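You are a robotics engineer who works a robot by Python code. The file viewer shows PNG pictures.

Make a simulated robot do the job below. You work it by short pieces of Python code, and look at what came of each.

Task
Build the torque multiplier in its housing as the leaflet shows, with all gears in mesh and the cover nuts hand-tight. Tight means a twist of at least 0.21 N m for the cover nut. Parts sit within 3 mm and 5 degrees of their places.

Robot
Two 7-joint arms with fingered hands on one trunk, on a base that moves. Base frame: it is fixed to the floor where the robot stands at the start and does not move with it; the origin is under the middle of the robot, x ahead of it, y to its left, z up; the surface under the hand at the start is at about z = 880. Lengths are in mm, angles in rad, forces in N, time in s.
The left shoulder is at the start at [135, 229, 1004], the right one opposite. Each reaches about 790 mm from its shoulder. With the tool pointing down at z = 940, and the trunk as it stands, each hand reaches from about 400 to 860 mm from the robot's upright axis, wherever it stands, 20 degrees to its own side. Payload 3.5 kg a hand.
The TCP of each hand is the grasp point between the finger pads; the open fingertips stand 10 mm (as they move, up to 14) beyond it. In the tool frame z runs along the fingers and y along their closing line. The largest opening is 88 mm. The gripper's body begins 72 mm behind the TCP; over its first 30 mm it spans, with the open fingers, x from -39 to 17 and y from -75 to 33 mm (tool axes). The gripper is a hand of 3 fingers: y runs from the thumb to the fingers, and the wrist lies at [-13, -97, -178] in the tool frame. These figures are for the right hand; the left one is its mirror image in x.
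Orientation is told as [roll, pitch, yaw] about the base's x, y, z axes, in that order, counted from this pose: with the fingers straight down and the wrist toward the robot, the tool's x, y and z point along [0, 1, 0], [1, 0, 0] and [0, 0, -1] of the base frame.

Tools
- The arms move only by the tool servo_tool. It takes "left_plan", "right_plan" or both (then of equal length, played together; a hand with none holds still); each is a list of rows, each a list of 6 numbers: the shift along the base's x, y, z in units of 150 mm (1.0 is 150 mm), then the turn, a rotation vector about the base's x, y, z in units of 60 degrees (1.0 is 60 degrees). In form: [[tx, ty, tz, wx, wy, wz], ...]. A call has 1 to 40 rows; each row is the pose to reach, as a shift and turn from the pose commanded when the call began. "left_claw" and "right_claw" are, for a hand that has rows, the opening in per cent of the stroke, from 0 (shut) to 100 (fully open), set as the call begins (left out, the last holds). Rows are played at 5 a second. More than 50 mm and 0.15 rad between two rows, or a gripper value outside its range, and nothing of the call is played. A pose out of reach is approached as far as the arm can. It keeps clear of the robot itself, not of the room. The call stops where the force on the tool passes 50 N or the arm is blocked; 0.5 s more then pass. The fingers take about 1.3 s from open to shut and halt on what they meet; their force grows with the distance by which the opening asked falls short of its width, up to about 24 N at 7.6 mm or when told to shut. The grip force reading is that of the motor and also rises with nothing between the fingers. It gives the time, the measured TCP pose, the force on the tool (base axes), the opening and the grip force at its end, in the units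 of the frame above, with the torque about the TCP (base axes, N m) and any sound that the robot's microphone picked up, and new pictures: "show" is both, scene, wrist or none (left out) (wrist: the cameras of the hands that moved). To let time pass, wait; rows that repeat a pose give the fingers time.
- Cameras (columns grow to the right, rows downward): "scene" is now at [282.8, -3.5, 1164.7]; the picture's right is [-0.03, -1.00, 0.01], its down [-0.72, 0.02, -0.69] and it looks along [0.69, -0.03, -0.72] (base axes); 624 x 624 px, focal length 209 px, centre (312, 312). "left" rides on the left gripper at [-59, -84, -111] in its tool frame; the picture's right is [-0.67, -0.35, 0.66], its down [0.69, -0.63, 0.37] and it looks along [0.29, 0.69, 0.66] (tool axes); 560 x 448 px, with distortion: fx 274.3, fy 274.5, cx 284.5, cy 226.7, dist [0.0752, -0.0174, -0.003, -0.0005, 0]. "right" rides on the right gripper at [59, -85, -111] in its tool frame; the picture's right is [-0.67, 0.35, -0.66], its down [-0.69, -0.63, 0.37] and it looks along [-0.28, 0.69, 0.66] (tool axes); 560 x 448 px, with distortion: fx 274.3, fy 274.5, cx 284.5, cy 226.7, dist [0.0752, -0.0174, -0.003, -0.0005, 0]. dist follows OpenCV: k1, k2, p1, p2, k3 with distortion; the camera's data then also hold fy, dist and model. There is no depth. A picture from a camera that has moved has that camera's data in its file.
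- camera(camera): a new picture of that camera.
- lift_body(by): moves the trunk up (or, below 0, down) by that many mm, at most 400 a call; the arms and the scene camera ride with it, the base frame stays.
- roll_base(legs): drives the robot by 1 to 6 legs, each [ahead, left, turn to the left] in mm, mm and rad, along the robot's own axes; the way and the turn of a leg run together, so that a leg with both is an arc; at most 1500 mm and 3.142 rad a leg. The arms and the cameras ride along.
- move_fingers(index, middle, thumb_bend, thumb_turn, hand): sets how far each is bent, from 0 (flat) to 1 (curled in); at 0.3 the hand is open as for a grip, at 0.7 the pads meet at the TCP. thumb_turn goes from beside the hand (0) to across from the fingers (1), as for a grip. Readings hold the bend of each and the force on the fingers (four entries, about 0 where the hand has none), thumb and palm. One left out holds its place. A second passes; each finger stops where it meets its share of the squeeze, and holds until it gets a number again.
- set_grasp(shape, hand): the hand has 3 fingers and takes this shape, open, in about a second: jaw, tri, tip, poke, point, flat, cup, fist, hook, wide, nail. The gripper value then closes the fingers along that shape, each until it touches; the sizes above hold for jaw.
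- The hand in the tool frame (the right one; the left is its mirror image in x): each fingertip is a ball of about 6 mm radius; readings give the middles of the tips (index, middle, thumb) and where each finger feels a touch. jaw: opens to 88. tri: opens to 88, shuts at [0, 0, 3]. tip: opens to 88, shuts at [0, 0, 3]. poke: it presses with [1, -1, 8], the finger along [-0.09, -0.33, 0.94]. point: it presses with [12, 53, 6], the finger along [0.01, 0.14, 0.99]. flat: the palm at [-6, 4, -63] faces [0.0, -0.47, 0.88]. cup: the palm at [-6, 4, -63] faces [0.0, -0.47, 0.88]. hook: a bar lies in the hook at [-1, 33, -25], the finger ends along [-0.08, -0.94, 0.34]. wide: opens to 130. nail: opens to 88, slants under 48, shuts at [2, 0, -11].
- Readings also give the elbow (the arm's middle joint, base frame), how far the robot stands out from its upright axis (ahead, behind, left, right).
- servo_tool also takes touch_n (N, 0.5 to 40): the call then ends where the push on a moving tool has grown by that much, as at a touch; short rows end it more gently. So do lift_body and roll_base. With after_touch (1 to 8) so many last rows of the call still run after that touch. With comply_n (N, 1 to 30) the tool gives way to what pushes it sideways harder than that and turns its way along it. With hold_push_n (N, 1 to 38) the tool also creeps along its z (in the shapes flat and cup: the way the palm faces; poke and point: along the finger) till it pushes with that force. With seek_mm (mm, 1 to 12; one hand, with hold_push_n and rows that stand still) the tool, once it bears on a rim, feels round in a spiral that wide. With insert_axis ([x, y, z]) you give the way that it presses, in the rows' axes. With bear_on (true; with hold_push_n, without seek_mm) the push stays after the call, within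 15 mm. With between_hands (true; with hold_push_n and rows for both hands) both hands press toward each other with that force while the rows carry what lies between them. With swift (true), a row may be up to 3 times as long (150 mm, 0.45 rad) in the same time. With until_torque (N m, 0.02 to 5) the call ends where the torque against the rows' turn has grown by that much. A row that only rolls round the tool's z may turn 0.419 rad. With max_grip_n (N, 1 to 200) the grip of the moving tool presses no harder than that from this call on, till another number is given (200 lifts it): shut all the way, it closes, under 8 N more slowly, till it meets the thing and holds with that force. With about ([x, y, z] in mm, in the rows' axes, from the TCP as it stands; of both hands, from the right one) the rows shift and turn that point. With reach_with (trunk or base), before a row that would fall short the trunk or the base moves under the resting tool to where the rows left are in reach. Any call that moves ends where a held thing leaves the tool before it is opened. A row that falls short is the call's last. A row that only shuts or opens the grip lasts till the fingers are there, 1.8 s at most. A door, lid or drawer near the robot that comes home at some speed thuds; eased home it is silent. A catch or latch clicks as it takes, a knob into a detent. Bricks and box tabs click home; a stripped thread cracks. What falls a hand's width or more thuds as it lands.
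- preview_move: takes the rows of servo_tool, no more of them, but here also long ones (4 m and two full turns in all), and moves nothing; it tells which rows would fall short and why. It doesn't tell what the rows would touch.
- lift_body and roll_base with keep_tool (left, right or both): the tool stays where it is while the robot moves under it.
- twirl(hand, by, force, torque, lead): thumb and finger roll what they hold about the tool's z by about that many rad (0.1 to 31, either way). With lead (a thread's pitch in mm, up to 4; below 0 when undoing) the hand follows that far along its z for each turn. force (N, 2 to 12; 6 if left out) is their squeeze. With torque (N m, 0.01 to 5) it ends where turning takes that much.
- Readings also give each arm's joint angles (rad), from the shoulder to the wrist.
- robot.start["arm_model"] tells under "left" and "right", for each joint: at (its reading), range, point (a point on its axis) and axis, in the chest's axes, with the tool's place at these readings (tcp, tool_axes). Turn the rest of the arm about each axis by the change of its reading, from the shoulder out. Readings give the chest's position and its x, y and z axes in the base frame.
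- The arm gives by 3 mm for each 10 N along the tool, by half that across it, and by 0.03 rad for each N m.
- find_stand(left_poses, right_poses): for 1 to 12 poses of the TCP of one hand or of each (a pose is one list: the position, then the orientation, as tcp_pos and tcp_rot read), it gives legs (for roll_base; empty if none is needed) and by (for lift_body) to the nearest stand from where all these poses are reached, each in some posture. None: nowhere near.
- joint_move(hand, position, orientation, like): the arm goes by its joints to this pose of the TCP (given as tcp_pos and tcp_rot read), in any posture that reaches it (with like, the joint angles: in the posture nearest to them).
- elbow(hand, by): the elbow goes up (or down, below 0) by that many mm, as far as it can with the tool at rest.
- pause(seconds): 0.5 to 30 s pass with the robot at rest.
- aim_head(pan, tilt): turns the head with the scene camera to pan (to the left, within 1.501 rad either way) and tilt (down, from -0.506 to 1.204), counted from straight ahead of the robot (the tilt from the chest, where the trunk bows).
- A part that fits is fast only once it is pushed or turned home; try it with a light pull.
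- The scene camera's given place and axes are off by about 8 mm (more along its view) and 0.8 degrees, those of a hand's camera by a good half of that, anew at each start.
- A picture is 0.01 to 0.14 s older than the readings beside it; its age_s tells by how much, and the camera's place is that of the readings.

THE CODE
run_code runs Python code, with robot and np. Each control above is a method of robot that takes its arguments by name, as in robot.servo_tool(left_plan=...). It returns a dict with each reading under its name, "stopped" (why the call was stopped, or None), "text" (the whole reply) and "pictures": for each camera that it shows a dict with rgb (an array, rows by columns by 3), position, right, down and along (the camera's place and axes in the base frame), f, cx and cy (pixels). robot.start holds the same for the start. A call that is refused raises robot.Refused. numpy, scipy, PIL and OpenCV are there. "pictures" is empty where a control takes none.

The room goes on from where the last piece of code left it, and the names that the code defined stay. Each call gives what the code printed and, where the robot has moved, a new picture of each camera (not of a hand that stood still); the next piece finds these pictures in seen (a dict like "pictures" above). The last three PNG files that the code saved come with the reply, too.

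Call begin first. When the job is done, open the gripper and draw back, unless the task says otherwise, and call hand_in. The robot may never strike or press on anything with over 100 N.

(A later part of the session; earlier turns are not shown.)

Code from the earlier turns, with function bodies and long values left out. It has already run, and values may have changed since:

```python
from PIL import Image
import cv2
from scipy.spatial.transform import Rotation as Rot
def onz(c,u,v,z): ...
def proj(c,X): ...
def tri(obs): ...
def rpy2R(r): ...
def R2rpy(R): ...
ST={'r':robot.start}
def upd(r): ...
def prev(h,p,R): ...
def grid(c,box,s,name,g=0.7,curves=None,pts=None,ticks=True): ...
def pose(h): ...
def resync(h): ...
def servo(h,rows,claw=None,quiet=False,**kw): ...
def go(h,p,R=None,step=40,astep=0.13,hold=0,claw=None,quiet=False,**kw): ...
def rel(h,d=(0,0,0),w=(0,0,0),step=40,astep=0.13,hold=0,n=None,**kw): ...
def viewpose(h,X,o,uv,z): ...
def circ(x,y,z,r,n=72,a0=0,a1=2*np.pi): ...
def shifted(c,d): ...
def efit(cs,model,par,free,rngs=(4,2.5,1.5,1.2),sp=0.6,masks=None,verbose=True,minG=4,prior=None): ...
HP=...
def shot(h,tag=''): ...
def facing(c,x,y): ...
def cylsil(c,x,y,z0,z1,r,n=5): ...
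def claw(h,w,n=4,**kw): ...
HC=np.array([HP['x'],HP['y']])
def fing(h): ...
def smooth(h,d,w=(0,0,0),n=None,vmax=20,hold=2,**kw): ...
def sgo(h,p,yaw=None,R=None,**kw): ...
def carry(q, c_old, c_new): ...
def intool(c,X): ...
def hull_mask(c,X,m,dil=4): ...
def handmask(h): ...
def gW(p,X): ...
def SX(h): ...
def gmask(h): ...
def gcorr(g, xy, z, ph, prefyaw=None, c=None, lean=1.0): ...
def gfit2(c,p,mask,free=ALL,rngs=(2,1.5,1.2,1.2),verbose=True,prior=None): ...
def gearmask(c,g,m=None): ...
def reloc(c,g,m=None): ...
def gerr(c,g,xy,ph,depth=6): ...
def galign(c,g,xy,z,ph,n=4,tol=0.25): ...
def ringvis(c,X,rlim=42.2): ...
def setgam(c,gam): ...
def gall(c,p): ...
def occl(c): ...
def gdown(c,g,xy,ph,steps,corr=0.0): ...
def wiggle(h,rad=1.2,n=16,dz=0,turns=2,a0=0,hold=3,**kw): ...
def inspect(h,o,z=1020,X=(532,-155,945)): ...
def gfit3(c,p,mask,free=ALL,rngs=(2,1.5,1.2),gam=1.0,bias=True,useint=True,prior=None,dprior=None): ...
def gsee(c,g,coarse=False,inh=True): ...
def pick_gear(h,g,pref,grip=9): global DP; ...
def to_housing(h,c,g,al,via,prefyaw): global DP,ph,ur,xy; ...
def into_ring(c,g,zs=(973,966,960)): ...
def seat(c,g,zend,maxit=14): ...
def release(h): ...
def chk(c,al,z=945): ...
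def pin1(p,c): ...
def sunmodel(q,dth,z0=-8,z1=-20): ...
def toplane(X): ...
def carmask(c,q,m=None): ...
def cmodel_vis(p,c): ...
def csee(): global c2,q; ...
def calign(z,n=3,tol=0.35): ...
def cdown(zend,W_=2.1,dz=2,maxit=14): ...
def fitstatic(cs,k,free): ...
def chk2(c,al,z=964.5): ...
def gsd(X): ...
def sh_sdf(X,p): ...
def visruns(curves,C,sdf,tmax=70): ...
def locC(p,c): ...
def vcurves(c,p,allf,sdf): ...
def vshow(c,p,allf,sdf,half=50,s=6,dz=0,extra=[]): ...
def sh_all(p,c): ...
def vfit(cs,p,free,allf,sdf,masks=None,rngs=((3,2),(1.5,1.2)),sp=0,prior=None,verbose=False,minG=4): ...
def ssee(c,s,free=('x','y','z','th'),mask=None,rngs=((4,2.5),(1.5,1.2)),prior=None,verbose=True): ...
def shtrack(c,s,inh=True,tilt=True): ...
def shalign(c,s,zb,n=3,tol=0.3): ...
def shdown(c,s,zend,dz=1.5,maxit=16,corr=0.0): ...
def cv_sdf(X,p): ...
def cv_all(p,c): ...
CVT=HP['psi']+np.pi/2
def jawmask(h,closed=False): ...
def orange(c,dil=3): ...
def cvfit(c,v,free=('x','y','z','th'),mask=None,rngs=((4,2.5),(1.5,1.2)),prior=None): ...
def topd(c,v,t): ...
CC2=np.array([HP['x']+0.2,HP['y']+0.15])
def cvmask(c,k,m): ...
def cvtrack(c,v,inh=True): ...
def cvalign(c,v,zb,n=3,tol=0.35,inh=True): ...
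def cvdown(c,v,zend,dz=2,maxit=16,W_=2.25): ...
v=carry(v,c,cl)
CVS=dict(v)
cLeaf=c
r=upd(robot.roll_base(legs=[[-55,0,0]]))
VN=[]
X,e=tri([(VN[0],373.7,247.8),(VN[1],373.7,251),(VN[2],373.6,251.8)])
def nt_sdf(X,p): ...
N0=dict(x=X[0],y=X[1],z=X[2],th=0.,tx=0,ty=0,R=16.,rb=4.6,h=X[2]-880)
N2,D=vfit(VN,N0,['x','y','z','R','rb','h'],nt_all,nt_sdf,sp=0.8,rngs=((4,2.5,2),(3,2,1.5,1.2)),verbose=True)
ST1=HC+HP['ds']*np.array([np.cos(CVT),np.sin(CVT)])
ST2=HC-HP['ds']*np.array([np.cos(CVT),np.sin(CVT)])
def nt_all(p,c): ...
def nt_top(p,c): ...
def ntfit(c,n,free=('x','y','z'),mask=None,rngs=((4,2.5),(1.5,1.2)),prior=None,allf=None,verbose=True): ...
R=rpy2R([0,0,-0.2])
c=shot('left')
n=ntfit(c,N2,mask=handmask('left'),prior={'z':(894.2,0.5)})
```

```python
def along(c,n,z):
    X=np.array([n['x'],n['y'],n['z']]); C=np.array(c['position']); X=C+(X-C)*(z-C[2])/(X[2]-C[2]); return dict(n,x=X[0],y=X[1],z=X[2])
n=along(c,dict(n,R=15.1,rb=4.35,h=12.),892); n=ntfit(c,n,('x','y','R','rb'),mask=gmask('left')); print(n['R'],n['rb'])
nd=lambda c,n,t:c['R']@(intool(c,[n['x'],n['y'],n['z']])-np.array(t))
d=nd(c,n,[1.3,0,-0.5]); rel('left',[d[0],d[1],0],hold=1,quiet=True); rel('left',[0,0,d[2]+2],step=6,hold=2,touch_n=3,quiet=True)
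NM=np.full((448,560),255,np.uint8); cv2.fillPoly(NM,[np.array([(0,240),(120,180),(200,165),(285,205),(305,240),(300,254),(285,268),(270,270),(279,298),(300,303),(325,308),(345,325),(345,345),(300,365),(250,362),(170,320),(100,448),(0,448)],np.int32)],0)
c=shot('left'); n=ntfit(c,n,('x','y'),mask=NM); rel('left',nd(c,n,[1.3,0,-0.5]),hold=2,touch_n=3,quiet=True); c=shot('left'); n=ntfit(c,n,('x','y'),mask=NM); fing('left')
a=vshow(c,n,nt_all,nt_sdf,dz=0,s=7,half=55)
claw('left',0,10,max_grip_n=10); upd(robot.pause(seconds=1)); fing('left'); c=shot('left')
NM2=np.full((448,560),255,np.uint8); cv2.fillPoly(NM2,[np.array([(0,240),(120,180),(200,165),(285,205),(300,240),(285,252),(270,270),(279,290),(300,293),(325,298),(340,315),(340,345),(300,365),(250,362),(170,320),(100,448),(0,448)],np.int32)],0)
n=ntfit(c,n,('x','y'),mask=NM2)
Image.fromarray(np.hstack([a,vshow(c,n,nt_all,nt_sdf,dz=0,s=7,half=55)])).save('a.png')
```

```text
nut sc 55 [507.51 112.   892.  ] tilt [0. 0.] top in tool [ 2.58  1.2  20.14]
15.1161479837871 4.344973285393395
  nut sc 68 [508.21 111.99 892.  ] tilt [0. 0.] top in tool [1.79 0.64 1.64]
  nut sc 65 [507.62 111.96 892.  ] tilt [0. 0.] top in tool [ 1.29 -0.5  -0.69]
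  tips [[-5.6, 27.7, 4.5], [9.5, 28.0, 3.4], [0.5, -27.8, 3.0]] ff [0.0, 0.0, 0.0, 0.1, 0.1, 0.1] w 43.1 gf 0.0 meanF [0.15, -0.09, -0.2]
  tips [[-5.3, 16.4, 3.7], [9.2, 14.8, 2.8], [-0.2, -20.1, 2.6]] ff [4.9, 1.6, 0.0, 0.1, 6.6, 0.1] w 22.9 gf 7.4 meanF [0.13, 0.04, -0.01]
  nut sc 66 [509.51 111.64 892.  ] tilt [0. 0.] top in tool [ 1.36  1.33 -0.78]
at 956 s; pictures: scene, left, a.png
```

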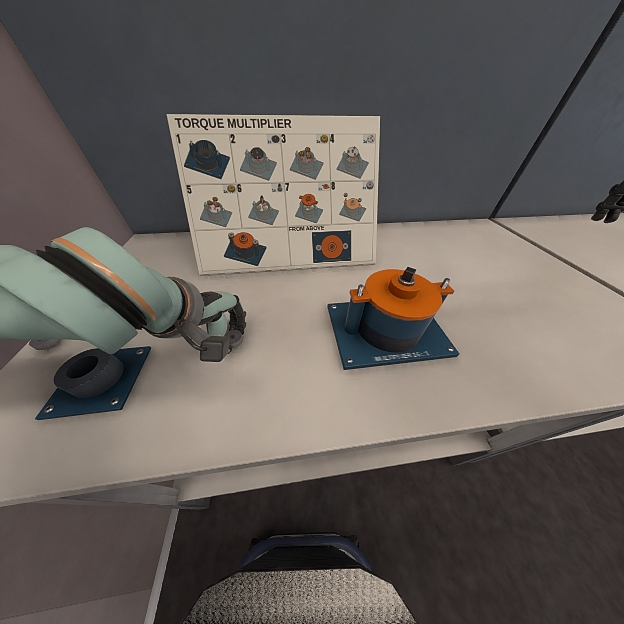

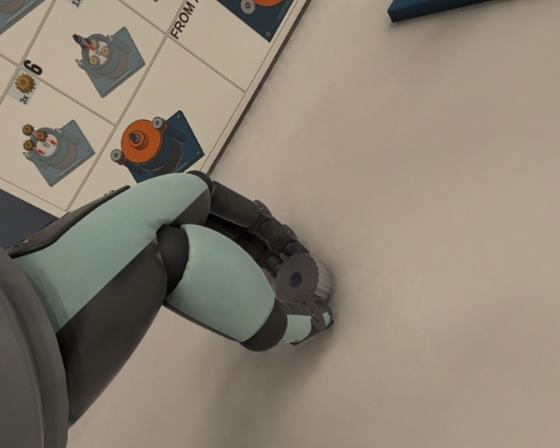

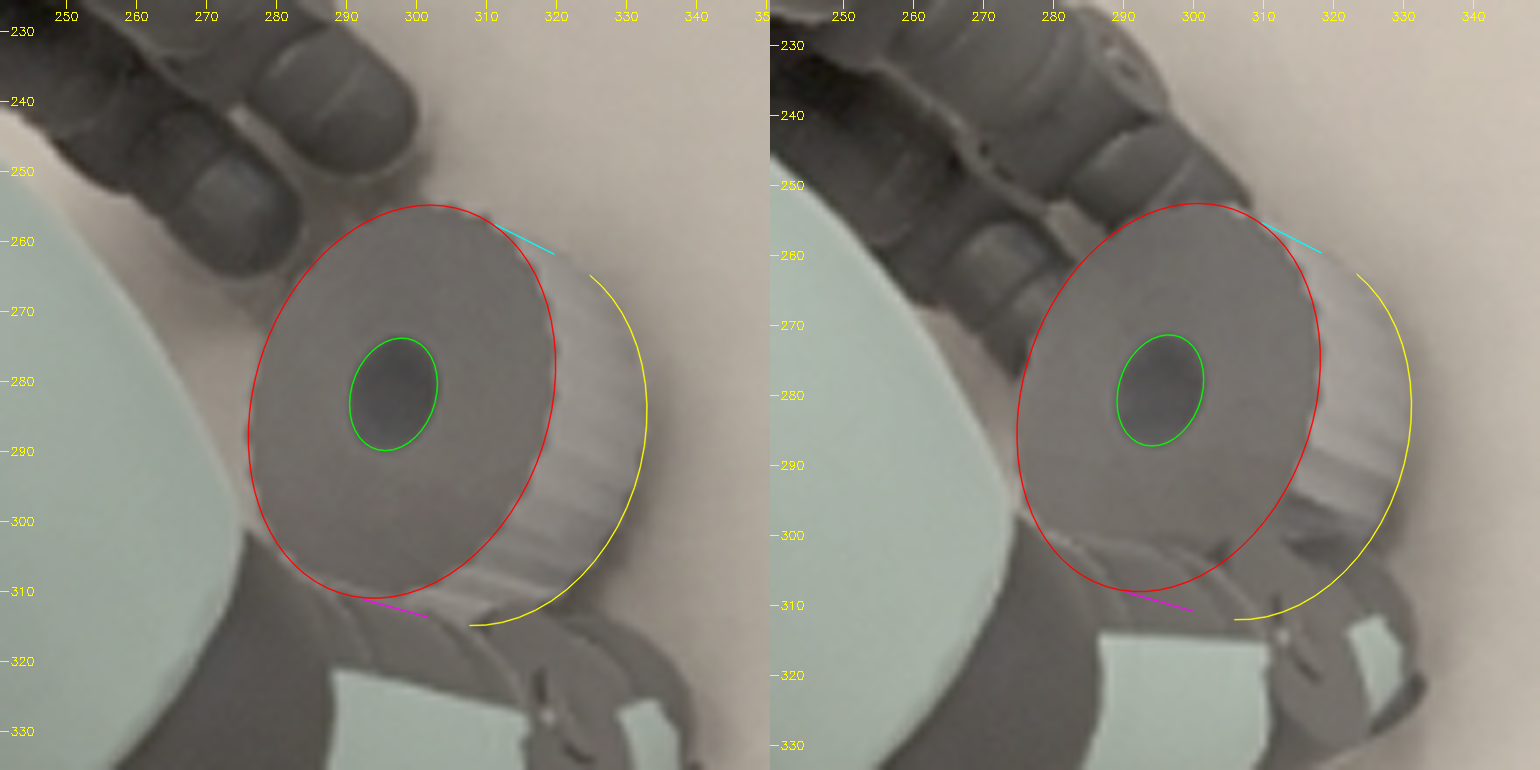

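```python
n=along(c,dict(n,R=14.75,rb=4.25,h=11.3),894.9); n=ntfit(c,n,('x','y','R','rb'),mask=NM2); print(n['R'],n['rb']); ND=np.linalg.norm(np.array([n['x'],n['y'],n['z']])-c['position']); print(ND)
smooth('left',[0,0,10],vmax=4,hold=4,quiet=True); fing('left'); c3=shot('left'); n=ntfit(c3,carry(n,c,c3),('x','y','z','tx','ty'),mask=NM2); c=c3
smooth('left',[0,0,125],vmax=18,quiet=True)
R=rpy2R([0,0,0.3]); t=intool(c,[n['x'],n['y'],n['z']]); sgo('left',np.r_[ST1,1020]-R@t,0.3,vmax=18,hold=3,quiet=True); fing('left')
c3=shot('left'); n=ntfit(c3,carry(n,c,c3),('x','y','z','tx','ty'),mask=NM2); c=c3
im=grid(c,(200,100,560,448),3,None,0.6,vcurves(c,n,nt_all,nt_sdf)+vcurves(c,CVS,cv_all,cv_sdf)+[circ(*ST1,HP['zs'],4)]); Image.fromarray(im).save('a.png')
```

```text
nut sc 68 [507.05 110.68 894.9 ] tilt [0. 0.] top in tool [-0.08 -0.89 -3.68]
14.867252856321157 4.283095816973977
147.9784586749696
  tips [[-5.3, 16.4, 3.7], [9.2, 14.8, 2.8], [-0.2, -20.1, 2.6]] ff [5.0, 1.5, 0.0, 0.1, 6.5, 0.0] w 22.9 gf 7.4 meanF [0.06, -0.09, -0.7]
  nut sc 67 [507.34 111.55 904.28] tilt [ 0.6 -0.3] top in tool [ 0.08 -0.55 -3.19]
  tips [[-5.3, 16.4, 3.7], [9.2, 14.8, 2.8], [-0.4, -20.4, 2.9]] ff [7.4, 2.9, 0.0, 0.0, 9.6, 0.0] w 21.1 gf 10.0 meanF [-0.26, 0.11, -0.36]
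  nut sc 67 [ 523.71  -89.34 1021.89] tilt [-0.1  0.1] top in tool [-0.57 -1.11 -4.09]
at 965 s; pictures: scene, left, a.png
```

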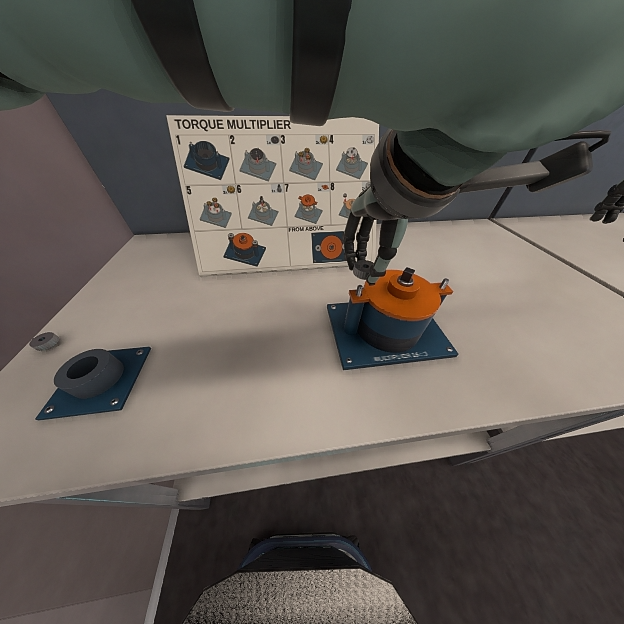

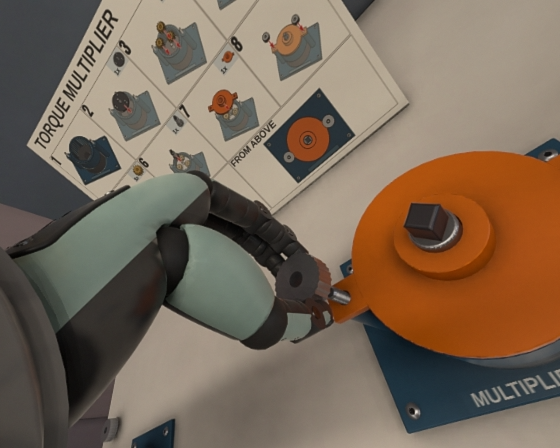

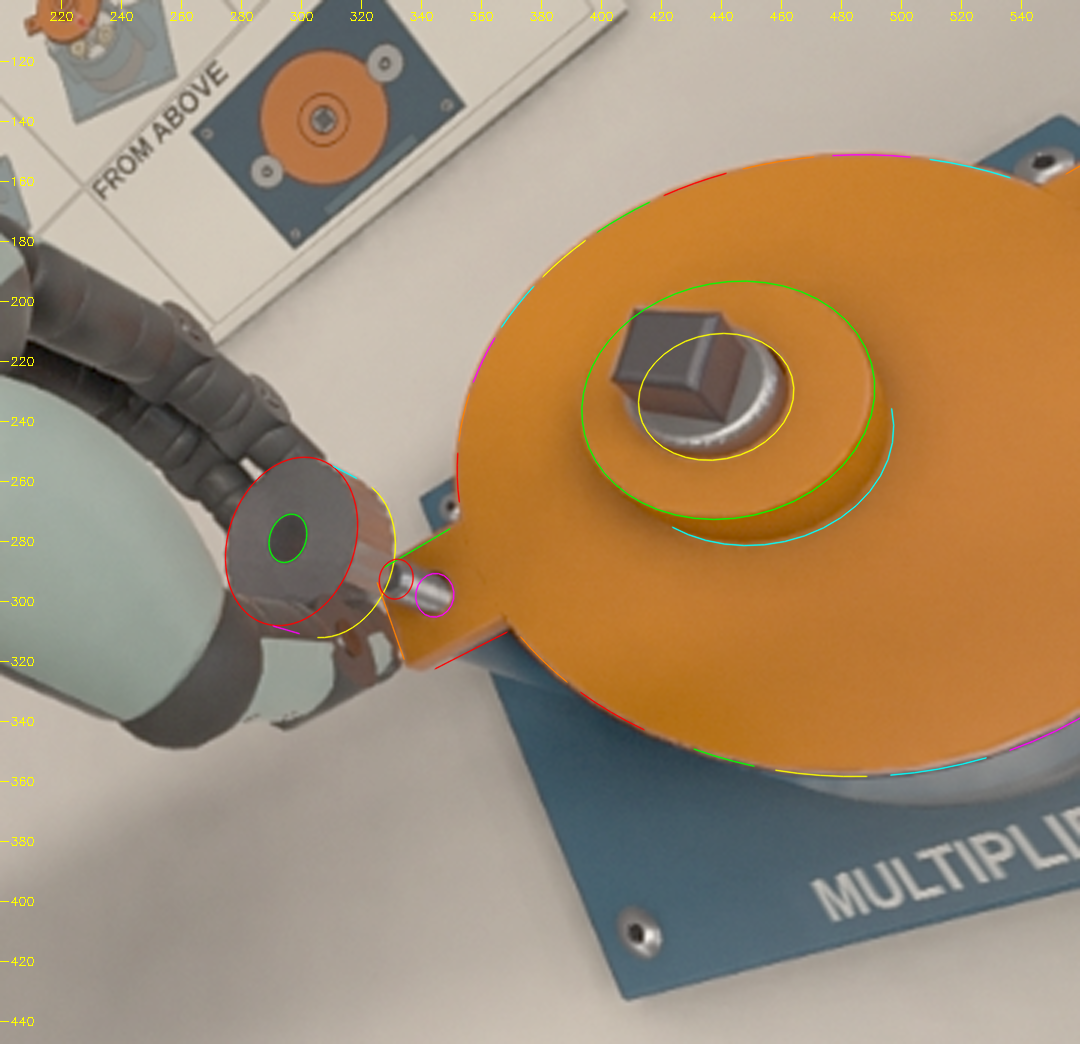

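```python
ND=147.8
def cv_all2(p,c):
    L=cv_all(p,c); Z=np.zeros((2,3))+[30,0,2]
    for i in(21,23,27): L[i]=Z      # bore and ear holes are hidden by shaft and studs
    return L
def cloc(c,m):
    m=hull_mask(c,np.vstack([circ(*CC2,989,11.5),circ(*CC2,995,11.5),circ(*CC2,1008,9)]),m,2)
    for S_ in(ST1,ST2): m=hull_mask(c,np.vstack([circ(*S_,972,4.5),circ(*S_,987,4.5)]),m,2)
    for S_ in NUTS: m=hull_mask(c,np.vstack([circ(*S_,972,15.5),circ(*S_,990,15.5)]),m,2)
    k,_=vfit([c],CVS,('x','y','z'),cv_all2,cv_sdf,masks=[m],rngs=((4,2.5),(1.5,1.2)))
    d=np.array([CVS[a]-k[a] for a in 'xyz']); e=shifted(c,d); e['p']=c['p']+d; e['sh']=d; e['sc']=k['sc']; return e
NUTS=[]
def nttrack(c,n,S_,m=None,tilt=True,fixd=True):
    h=c['hand']; m=NM2 if m is None else m; c3=shot(h); k=carry(n,c,c3)
    k=ntfit(c3,k,('x','y','z','tx','ty') if tilt else('x','y','z'),mask=m,verbose=False,allf=nt_all)
    X=np.array([k['x'],k['y'],k['z']]); d=np.linalg.norm(X-c3['position']); 
    if fixd: X=c3['position']+(X-c3['position'])*ND/d; k.update(x=X[0],y=X[1],z=X[2])
    cl=cloc(c3,hull_mask(c3,gW(k,np.vstack([circ(0,0,0,15.5),circ(0,0,-14,15.5)])),handmask(h),2)); k=carry(k,c3,cl); r=ST['r']; ff=r[h+'_finger forces']
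    B=gW(k,np.array([[0,0,-14.5]]))[0]
    print('  sc',round(k['sc']),round(cl['sc']),'err',(B[:2]-S_).round(2),'ztop',round(k['z'],2),'tilt',np.degrees([k['tx'],k['ty']]).round(1),'d',round(d,1),'top',intool(cl,[k['x'],k['y'],k['z']]).round(1),'sh',cl['sh'].round(1),'F',r.get(h+'_mean force'),'M',r[h+'_moment'],'ff',ff[0],ff[1],ff[4])
    return cl,k
print(len(cv_all(CVS,c)),[len(a) for a in cv_all(CVS,c)])
rel('left',[0,0,12],step=5,hold=3,quiet=True); c,n=nttrack(c,n,ST1)
def studm(p,c): return [circ(p['x'],p['y'],HP['zs'],p['r']-0.1,16,facing(c,p['x'],p['y'])+1.6,facing(c,p['x'],p['y'])+2*np.pi-1.6)]+cylsil(c,p['x'],p['y'],975,HP['zs']-1,p['r'],10)
k,_=efit([c],studm,dict(x=ST1[0],y=ST1[1],r=4.),['x','y','r'],rngs=(2,1.5,1.2),sp=0); print(k['x']-ST1[0],k['y']-ST1[1])
u=proj(c,[*ST1,980])[0]; grid(c,(u[0]-50,u[1]-40,u[0]+30,u[1]+40),10,'a.png',0.6,studm(k,c)+vcurves(c,CVS,cv_all,cv_sdf))
```

```text
31 [5, 5, 5, 5, 5, 5, 5, 5, 5, 5, 5, 5, 5, 5, 5, 5, 5, 5, 5, 5, 49, 37, 17, 21, 13, 13, 13, 21, 13, 13, 13]
  sc 87 128 err [-0.45 -0.19] ztop 1032.51 tilt [ 0.7 -0.4] d 149.2 top [-0.4 -0.9 -3.8] sh [-0.3  0.2 -0.5] F [-0.27, -0.01, -0.55] M [0.0, -0.02, 0.0] ff 7.4 2.9 9.4
{'x': 525.093, 'y': -88.756, 'r': 4.021} med 0.362 n [38]
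0.7415828911414337 0.5959287113416849
at 966 s; pictures: scene, left, a.png
```

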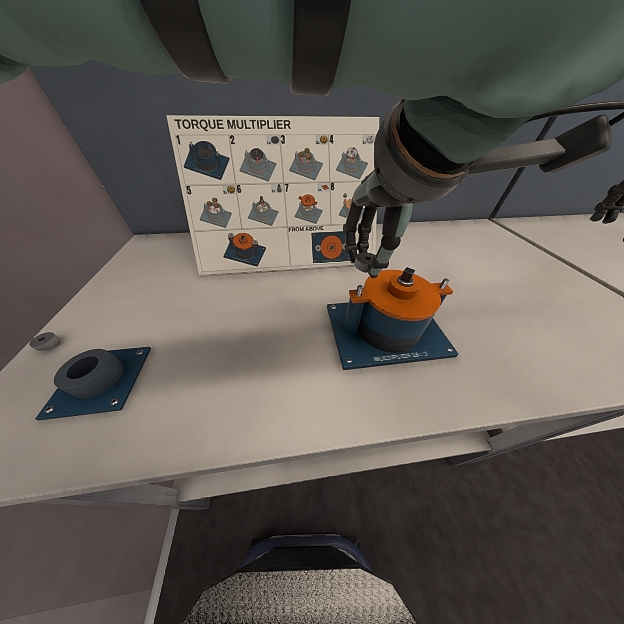

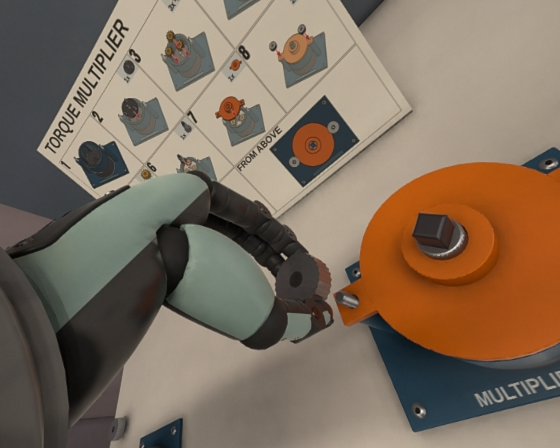

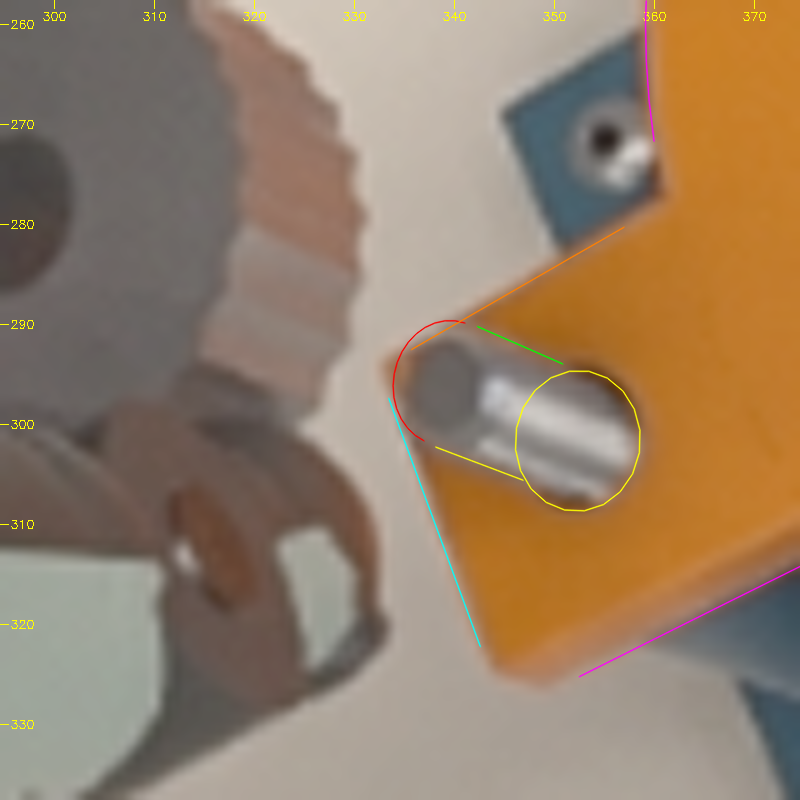

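```python
H1=gW(CVS,np.array([[66.08,0,6.4]]))[0]; print(H1, ST1)
for z in (986,987,988,989,990): print(z,onz(c,339.2,296.2,z))
print(onz(c,352.0,301.4,H1[2]))
def ear(p,c): 
    L=cv_all(p,c); return [gW(p,a) for a in L[24:27]]+[gW(p,circ(66.08,0,6.4,4.57,10,a,a+1.2)) for a in(-0.9+0.3,2.0)]
mm=np.full((448,560),255,np.uint8)
# second view of the stud from another yaw
cS1=c; n1=n
sgo('left',np.r_[ST1+[10,10],1035],-1.2,vmax=15,hold=3,quiet=True); c,n=nttrack(c,n,ST1); cS2=c
u=proj(c,[*ST1,980])[0]; grid(c,(u[0]-40,u[1]-40,u[0]+40,u[1]+40),10,'a.png',0.6,vcurves(c,CVS,cv_all,cv_sdf)+[circ(*ST1,986.9,3)])
```

```text
[523.71 -90.04 973.22] [524.35 -89.35]
986 [525.15 -88.28 986.  ]
987 [524.74 -88.8  987.  ]
988 [524.33 -89.31 988.  ]
989 [523.92 -89.82 989.  ]
990 [523.51 -90.33 990.  ]
[523.83 -89.93 973.22]
  sc 86 146 err [ 9.13 10.71] ztop 1037.69 tilt [0.5 0.9] d 147.6 top [-0.2 -1.1 -3.7] sh [-0.3 -1.1 -0.3] F [0.44, 0.12, -0.69] M [-0.03, 0.0, 0.01] ff 6.1 1.5 6.7
at 972 s; pictures: scene, left, a.png
```

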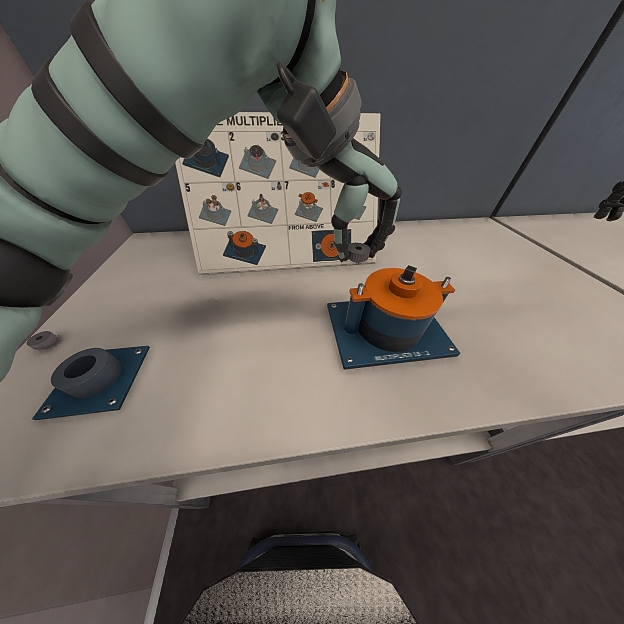

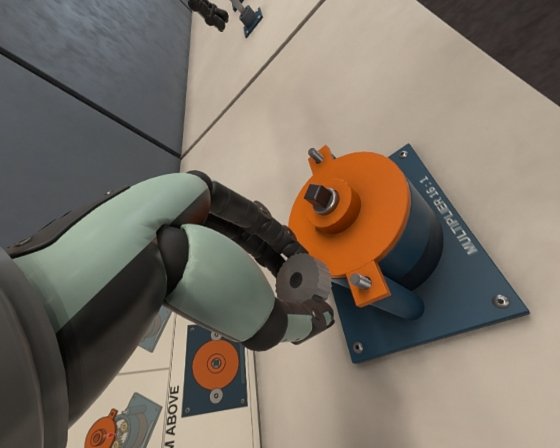

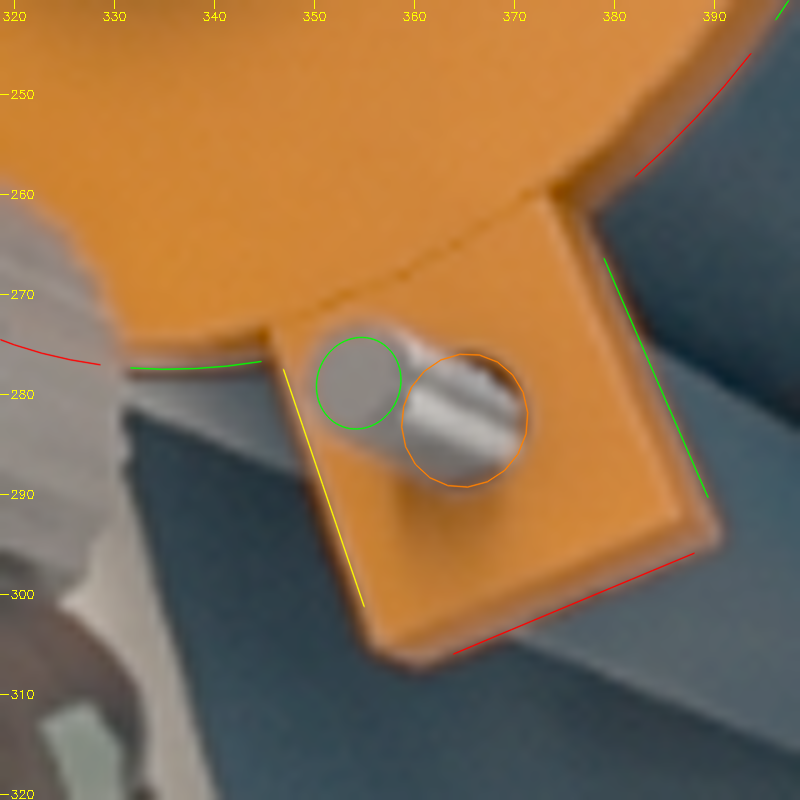

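```python
X,e=tri([(cS1,339.2,296.2),(cS2,354.2,278.6)]); print(X,e); T1=X[:2].copy()
def ntalign(c,n,S_,zt,k=3,tol=0.3,yaw=None):
    for i in range(k):
        w=-np.array([n['tx'],n['ty'],0]); w=w*0.7 if np.linalg.norm(w)>np.radians(1.5) else w*0
        if yaw is not None: w[2]=yaw-R2rpy(c['R'])[2]; yaw=None
        B=gW(n,np.array([[0,0,-14.5]]))[0]; d=np.r_[S_,zt-14.5]+Rot.from_rotvec(w).apply(c['p']-B)-c['p']
        r=rel(c['hand'],d,w,step=4,hold=3,touch_n=2.5,quiet=True); c,n=nttrack(c,n,S_)
        if r['stopped'] or np.linalg.norm(gW(n,np.array([[0,0,-14.5]]))[0][:2]-S_)<tol: break
    return c,n
sgo('left',np.r_[T1,1025],0.5,vmax=15,hold=3,quiet=True); c,n=nttrack(c,n,T1)
c,n=ntalign(c,n,T1,1006); print(ST['r']['left_joint angles'])
Image.fromarray(vshow(c,n,nt_all,nt_sdf,dz=-5,s=7,half=60,extra=[circ(*T1,987.3,3)])).save('a.png')
```

```text
[524.25 -89.2  987.69] [array([0.14, 0.28]), array([-0.29,  0.07])]
  sc 86 126 err [-1.71  0.53] ztop 1029.31 tilt [ 1.  -0.3] d 149.0 top [ 0.1 -1.3 -3.7] sh [-0.2 -0.1  0.2] F [0.02, 0.01, -0.63] M [0.04, 0.01, -0.05] ff 5.8 1.0 6.7
  sc 84 111 err [-0.16 -0.09] ztop 1005.53 tilt [ 1.1 -0.1] d 148.4 top [ 0.1 -1.3 -3.7] sh [ 0.1 -0.1 -0.3] F [0.07, 0.14, -0.57] M [0.01, 0.01, 0.01] ff 5.8 1.2 6.8
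[2.676, 0.419, -1.646, 1.429, 2.433, -2.044, 2.632]
at 979 s; pictures: scene, left, a.png
```

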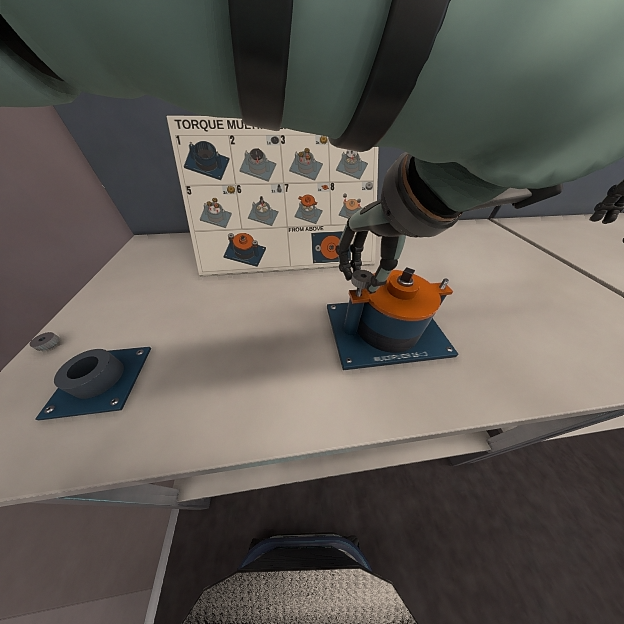

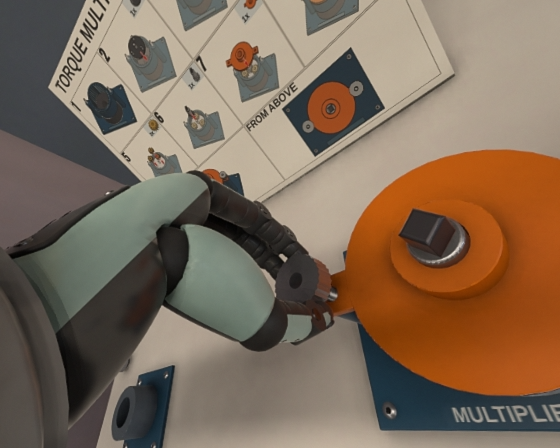

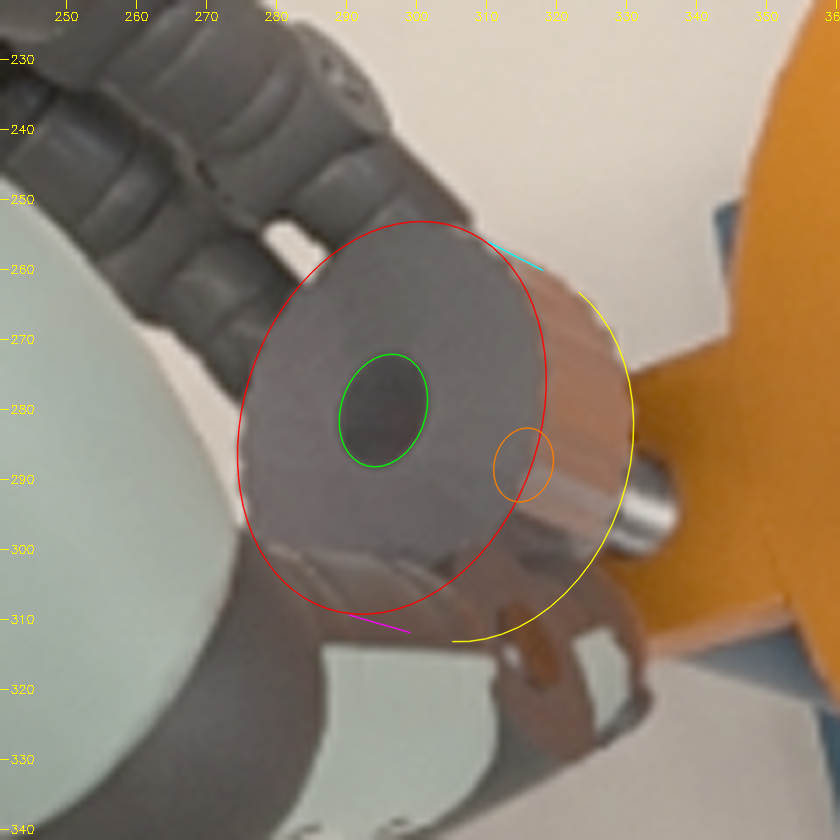

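```python
def ntdown(c,n,S_,zend,dz=1.3,maxit=16,fl=0.7):
    h=c['hand']
    for i in range(maxit):
        if n['z']<zend+0.3: break
        F=np.array(ST['r'][h+'_mean force']); lat=np.clip(0.25*F[:2],-.4,.4)*(np.hypot(*F[:2])>0.9)
        r=rel(h,[lat[0],lat[1],-min(dz,n['z']-zend)],n=2,hold=4,touch_n=3,quiet=True); c,n=nttrack(c,n,S_)
        if r['stopped'] or r[h+'_mean force'][2]>fl or np.hypot(n['tx'],n['ty'])>np.radians(4): break
    return c,n
c,n=ntdown(c,n,T1,988)
Image.fromarray(vshow(c,n,nt_all,nt_sdf,dz=-5,s=7,half=60,extra=[circ(*T1,987.3,3)])).save('a.png')
```

```text
sc 81 111 err [-0.63  0.  ] ztop 1004.32 tilt [1.2 0.1] d 149.2 top [ 0.4 -1.3 -3.8] sh [-1.   0.2  0. ] F [-0.08, 0.05, -0.56] M [0.0, 0.03, 0.0] ff 5.7 1.4 7.0
  sc 80 109 err [-0.32 -0.15] ztop 1003.56 tilt [1.1 0.2] d 148.7 top [ 0.4 -1.3 -3.8] sh [-0.6  0.2  0.2] F [0.07, -0.07, -0.67] M [0.01, 0.02, 0.0] ff 5.6 1.4 6.9
  sc 84 107 err [-0.35  0.41] ztop 1002.07 tilt [ 1.1 -0.1] d 148.0 top [ 0.1 -1.3 -3.7] sh [-0.5  0.6  0.9] F [0.81, 0.11, -0.14] M [0.02, 0.02, -0.01] ff 6.1 1.6 6.9
  sc 83 107 err [0.26 0.43] ztop 1000.71 tilt [1.8 0.2] d 148.1 top [-0.  -1.3 -3.6] sh [-0.2  0.3  0.3] F [0.48, 0.38, 0.37] M [0.0, -0.03, -0.02] ff 5.9 1.7 7.0
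  sc 83 108 err [0.25 0.12] ztop 999.0 tilt [ 0.8 -0.1] d 148.6 top [ 0.1 -1.3 -3.7] sh [-0.7  0.3  0.1] F [1.0, 1.49, 0.09] M [-0.02, -0.02, -0.01] ff 5.8 1.6 6.3
  sc 82 105 err [0.22 0.16] ztop 997.83 tilt [ 0.2 -0.3] d 148.5 top [ 0.  -1.3 -3.7] sh [-0.3 -0.3 -0. ] F [0.11, 0.59, -0.1] M [0.01, 0.01, -0.01] ff 5.8 1.5 6.5
  sc 82 106 err [-0.09  0.55] ztop 996.58 tilt [2.2 0.5] d 148.3 top [-0.2 -1.2 -3.7] sh [-0.5 -0.3  0.6] F [1.15, 0.56, -0.61] M [0.03, -0.01, 0.02] ff 6.2 2.0 6.6
  sc 83 102 err [0.24 0.26] ztop 995.32 tilt [1.  0.2] d 148.7 top [-0.  -1.3 -3.6] sh [-0.6 -0.5  0.2] F [-0.06, 0.31, -0.53] M [-0.02, 0.0, 0.0] ff 6.0 1.7 6.9
left t 992.4 pos [525.2, -87.7, 989.5] rot [0.006, -0.011, 0.494] F [1.7, 0.8, -1.8] M [0.04, -0.05, 0.04] w 21.6 gf 6.1 stop stopped in row 4 (left hand): the force on the tool changed by as much as was asked; the commanded pose now lies on the row's line, as far along as the tool got
  sc 82 105 err [0.47 0.41] ztop 993.42 tilt [-0.2 -0.8] d 149.0 top [ 0.  -1.3 -3.7] sh [-0.3 -0.9 -0.2] F [1.24, 1.21, -1.42] M [0.04, -0.05, 0.04] ff 6.4 2.0 6.0
at 992 s; pictures: scene, left, a.png
```

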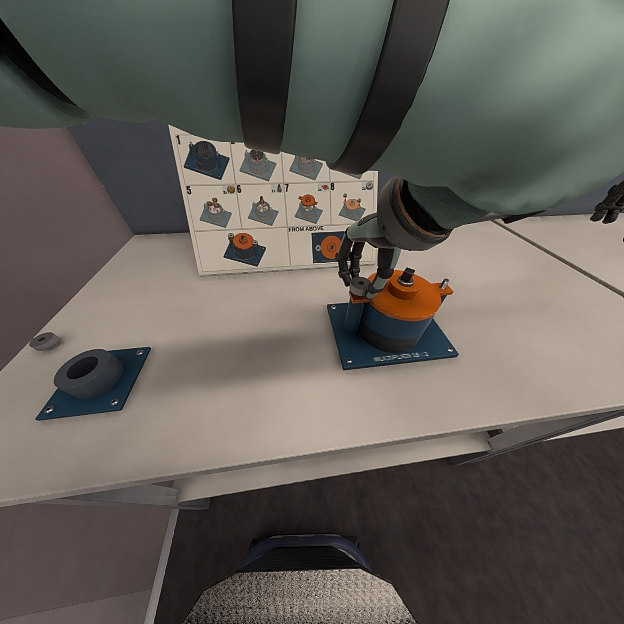

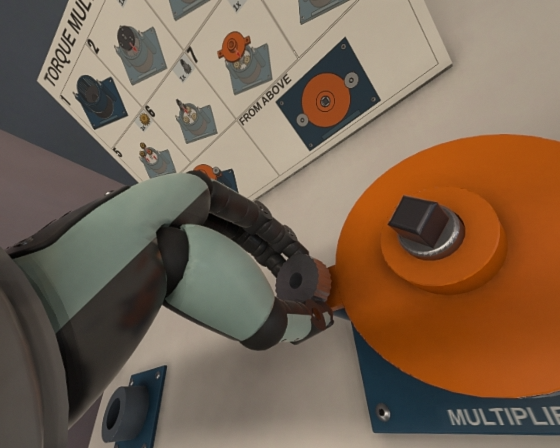

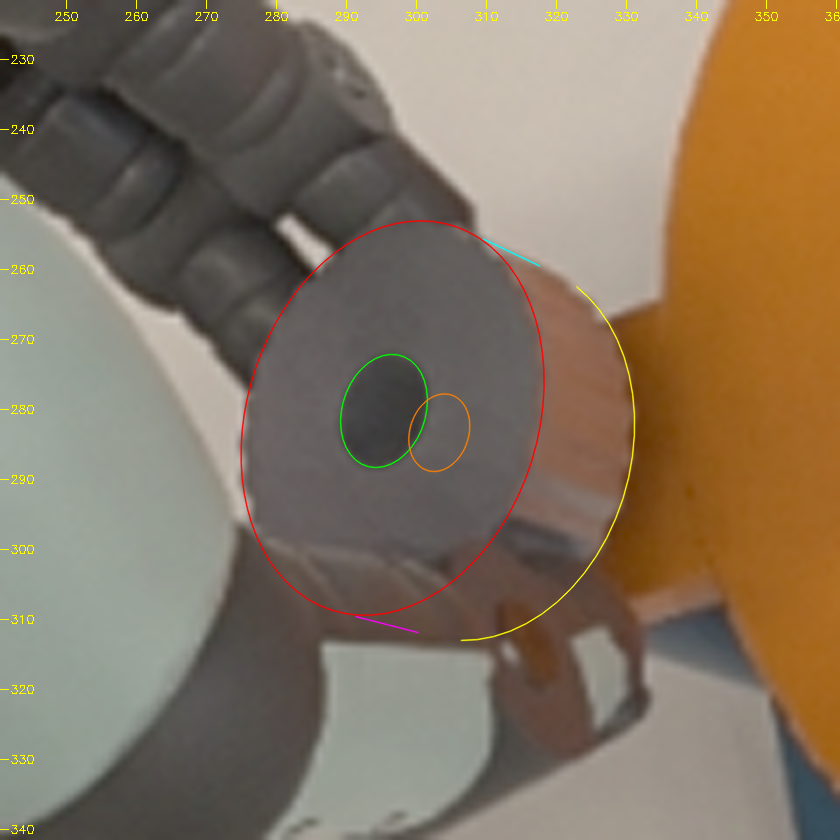

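```python
print([l for l in ST['r']['text'].split('\n') if not l.startswith('right')])
upd(robot.pause(seconds=1)); print(ST['r']['left_mean force'])
rel('left',[0.3,0.3,0],hold=4,quiet=True); c,n=nttrack(c,n,T1)
c,n=ntdown(c,n,T1,990,dz=0.8,fl=1.0)
print([l for l in ST['r']['text'].split('\n') if 'sound' in l or 'heard' in l])
Image.fromarray(vshow(c,n,nt_all,nt_sdf,dz=-5,s=7,half=60,extra=[circ(*T1,987.3,3)])).save('a.png')
```

```text
['clock: 992.4', 'left_tcp_pos: [525.2, -87.7, 989.5]', 'left_tcp_rot: [0.006, -0.011, 0.494]', 'left_force: [1.7, 0.8, -1.8]', 'left_mean force: [1.24, 1.21, -1.42]', 'left_moment: [0.04, -0.05, 0.04]', 'left_gripper_width: 21.6', 'left_gripper_force: 6.1', 'left_shape: jaw', 'left_bend: [0.6, 0.61, 0.58, 1.0]', 'left_finger forces: [6.4, 2.0, 0.0, 0.0, 6.0, 0.0]', 'left_fingertips: [[-5.3, 16.4, 3.7], [9.3, 15.4, 3.7], [0.9, -21.1, 2.4]]', 'left_touch: [[-4.6, 13.5, 4.3], [7.2, 11.4, 3.7], [-0.5, -15.9, 2.8]]', 'left_joint angles: [2.662, 0.417, -1.653, 1.456, 2.409, -2.019, 2.646]', 'left_elbow: [371.4, 157.7, 1202.4]', "left joints allow a turn about the tool's z of: [2.793, -0.349]", 'trunk travel left (down, up): [-86.0, 368.0]', 'robot x, y, heading: [11.9, 0.1, 0.002]', 'stands out: [603.0, 242.0, 295.0, 574.0]', 'chest position: [95.4, -1.6, 991.6]', 'chest axes: [[0.9359, 0.0005, -0.3523], [0.0001, 1.0, 0.0017], [0.3523, -0.0016, 0.9359]]', 'head pan, tilt: [-0.037, 0.435]', "stopped in row 4 (left hand): the force on the tool changed by as much as was asked; the commanded pose now lies on the row's line, as far along as the tool got"]
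[1.35, 1.15, -1.84]
  sc 84 104 err [0.4  0.56] ztop 993.34 tilt [-0.  -0.4] d 148.8 top [ 0.2 -1.4 -3.7] sh [-0.3 -0.9 -0.2] F [0.12, 0.84, -1.71] M [0.04, 0.02, -0.03] ff 7.5 2.6 9.3
  sc 84 102 err [0.44 0.56] ztop 993.34 tilt [-0.  -0.6] d 148.8 top [ 0.2 -1.4 -3.7] sh [-0.3 -0.9  0. ] F [-0.5, 1.24, -1.39] M [0.02, -0.01, -0.04] ff 7.4 2.8 9.4
  sc 83 102 err [0.75 0.78] ztop 992.97 tilt [-0.3 -0.5] d 148.1 top [ 0.1 -1.1 -3.9] sh [-0.9  0.3  1. ] F [0.3, 0.87, 1.38] M [0.01, 0.01, -0.02] ff 7.2 2.8 9.8
[]
at 997 s; pictures: scene, a.png
```

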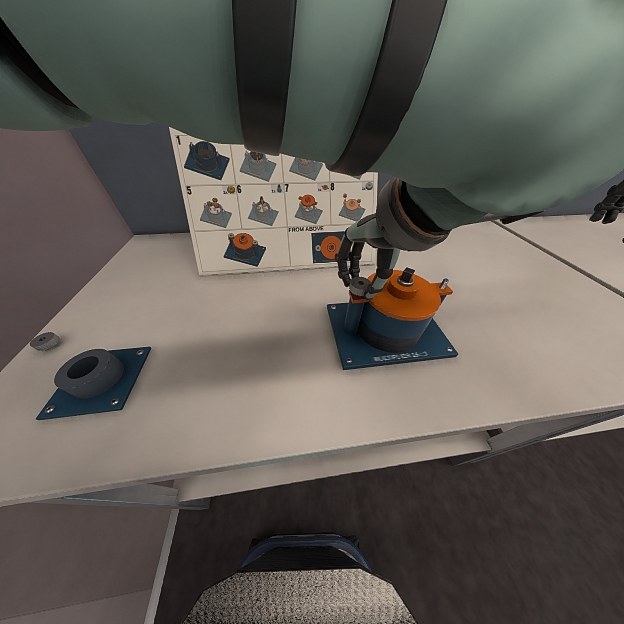

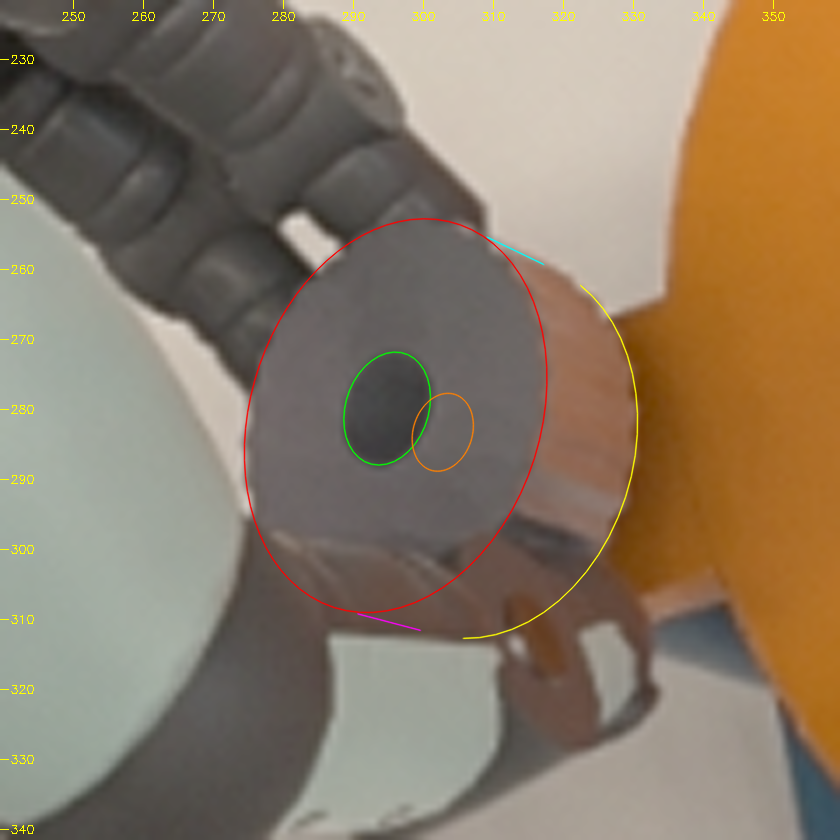

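```python
def nturn(h,ang,ab,pitch=2.0,step=0.1,tq=0.15,hold=4,**kw):
    k=int(np.ceil(abs(ang)/step)); rows=[np.r_[0,0,ang*(i+1)/k*pitch/(2*np.pi)/150,0,0,ang*(i+1)/k/(np.pi/3)] for i in range(k)]; rows+=[rows[-1]]*hold
    if tq: kw['until_torque']=tq
    r=servo(h,rows,quiet=True,about=[float(x) for x in ab],**kw)
    print('   yaw',r[h+'_tcp_rot'][2],'pos',r[h+'_tcp_pos'],'F',r.get(h+'_mean force'),r[h+'_force'],'M',r[h+'_moment'],'ff',r[h+'_finger forces'],[l for l in r['text'].split('\n') if 'sound' in l or 'heard' in l]); return r
ab=c['R']@np.array([0.2,-1.2,0]); r=nturn('left',-1.2,ab); c,n=nttrack(c,n,T1)
a=vshow(c,n,nt_all,nt_sdf,dz=-5,s=7,half=60,extra=[circ(*T1,987.3,3)])
Image.fromarray(a).save('a.png')
```

```text
yaw -0.705 pos [525.3, -89.7, 989.9] F [1.9, -0.87, 1.44] [3.0, -0.9, 1.4] M [-0.02, 0.02, 0.05] ff [8.1, 3.9, 0.0, 0.1, 8.9, 0.1] []
  sc 87 124 err [ 0.7  -0.43] ztop 992.97 tilt [-0.7  0.4] d 147.8 top [-0.1 -0.7 -4.1] sh [-0.3 -0.4 -0.3] F [1.9, -0.87, 1.44] M [-0.02, 0.02, 0.05] ff 8.1 3.9 8.9
at 1001 s; pictures: scene, left, a.png
```

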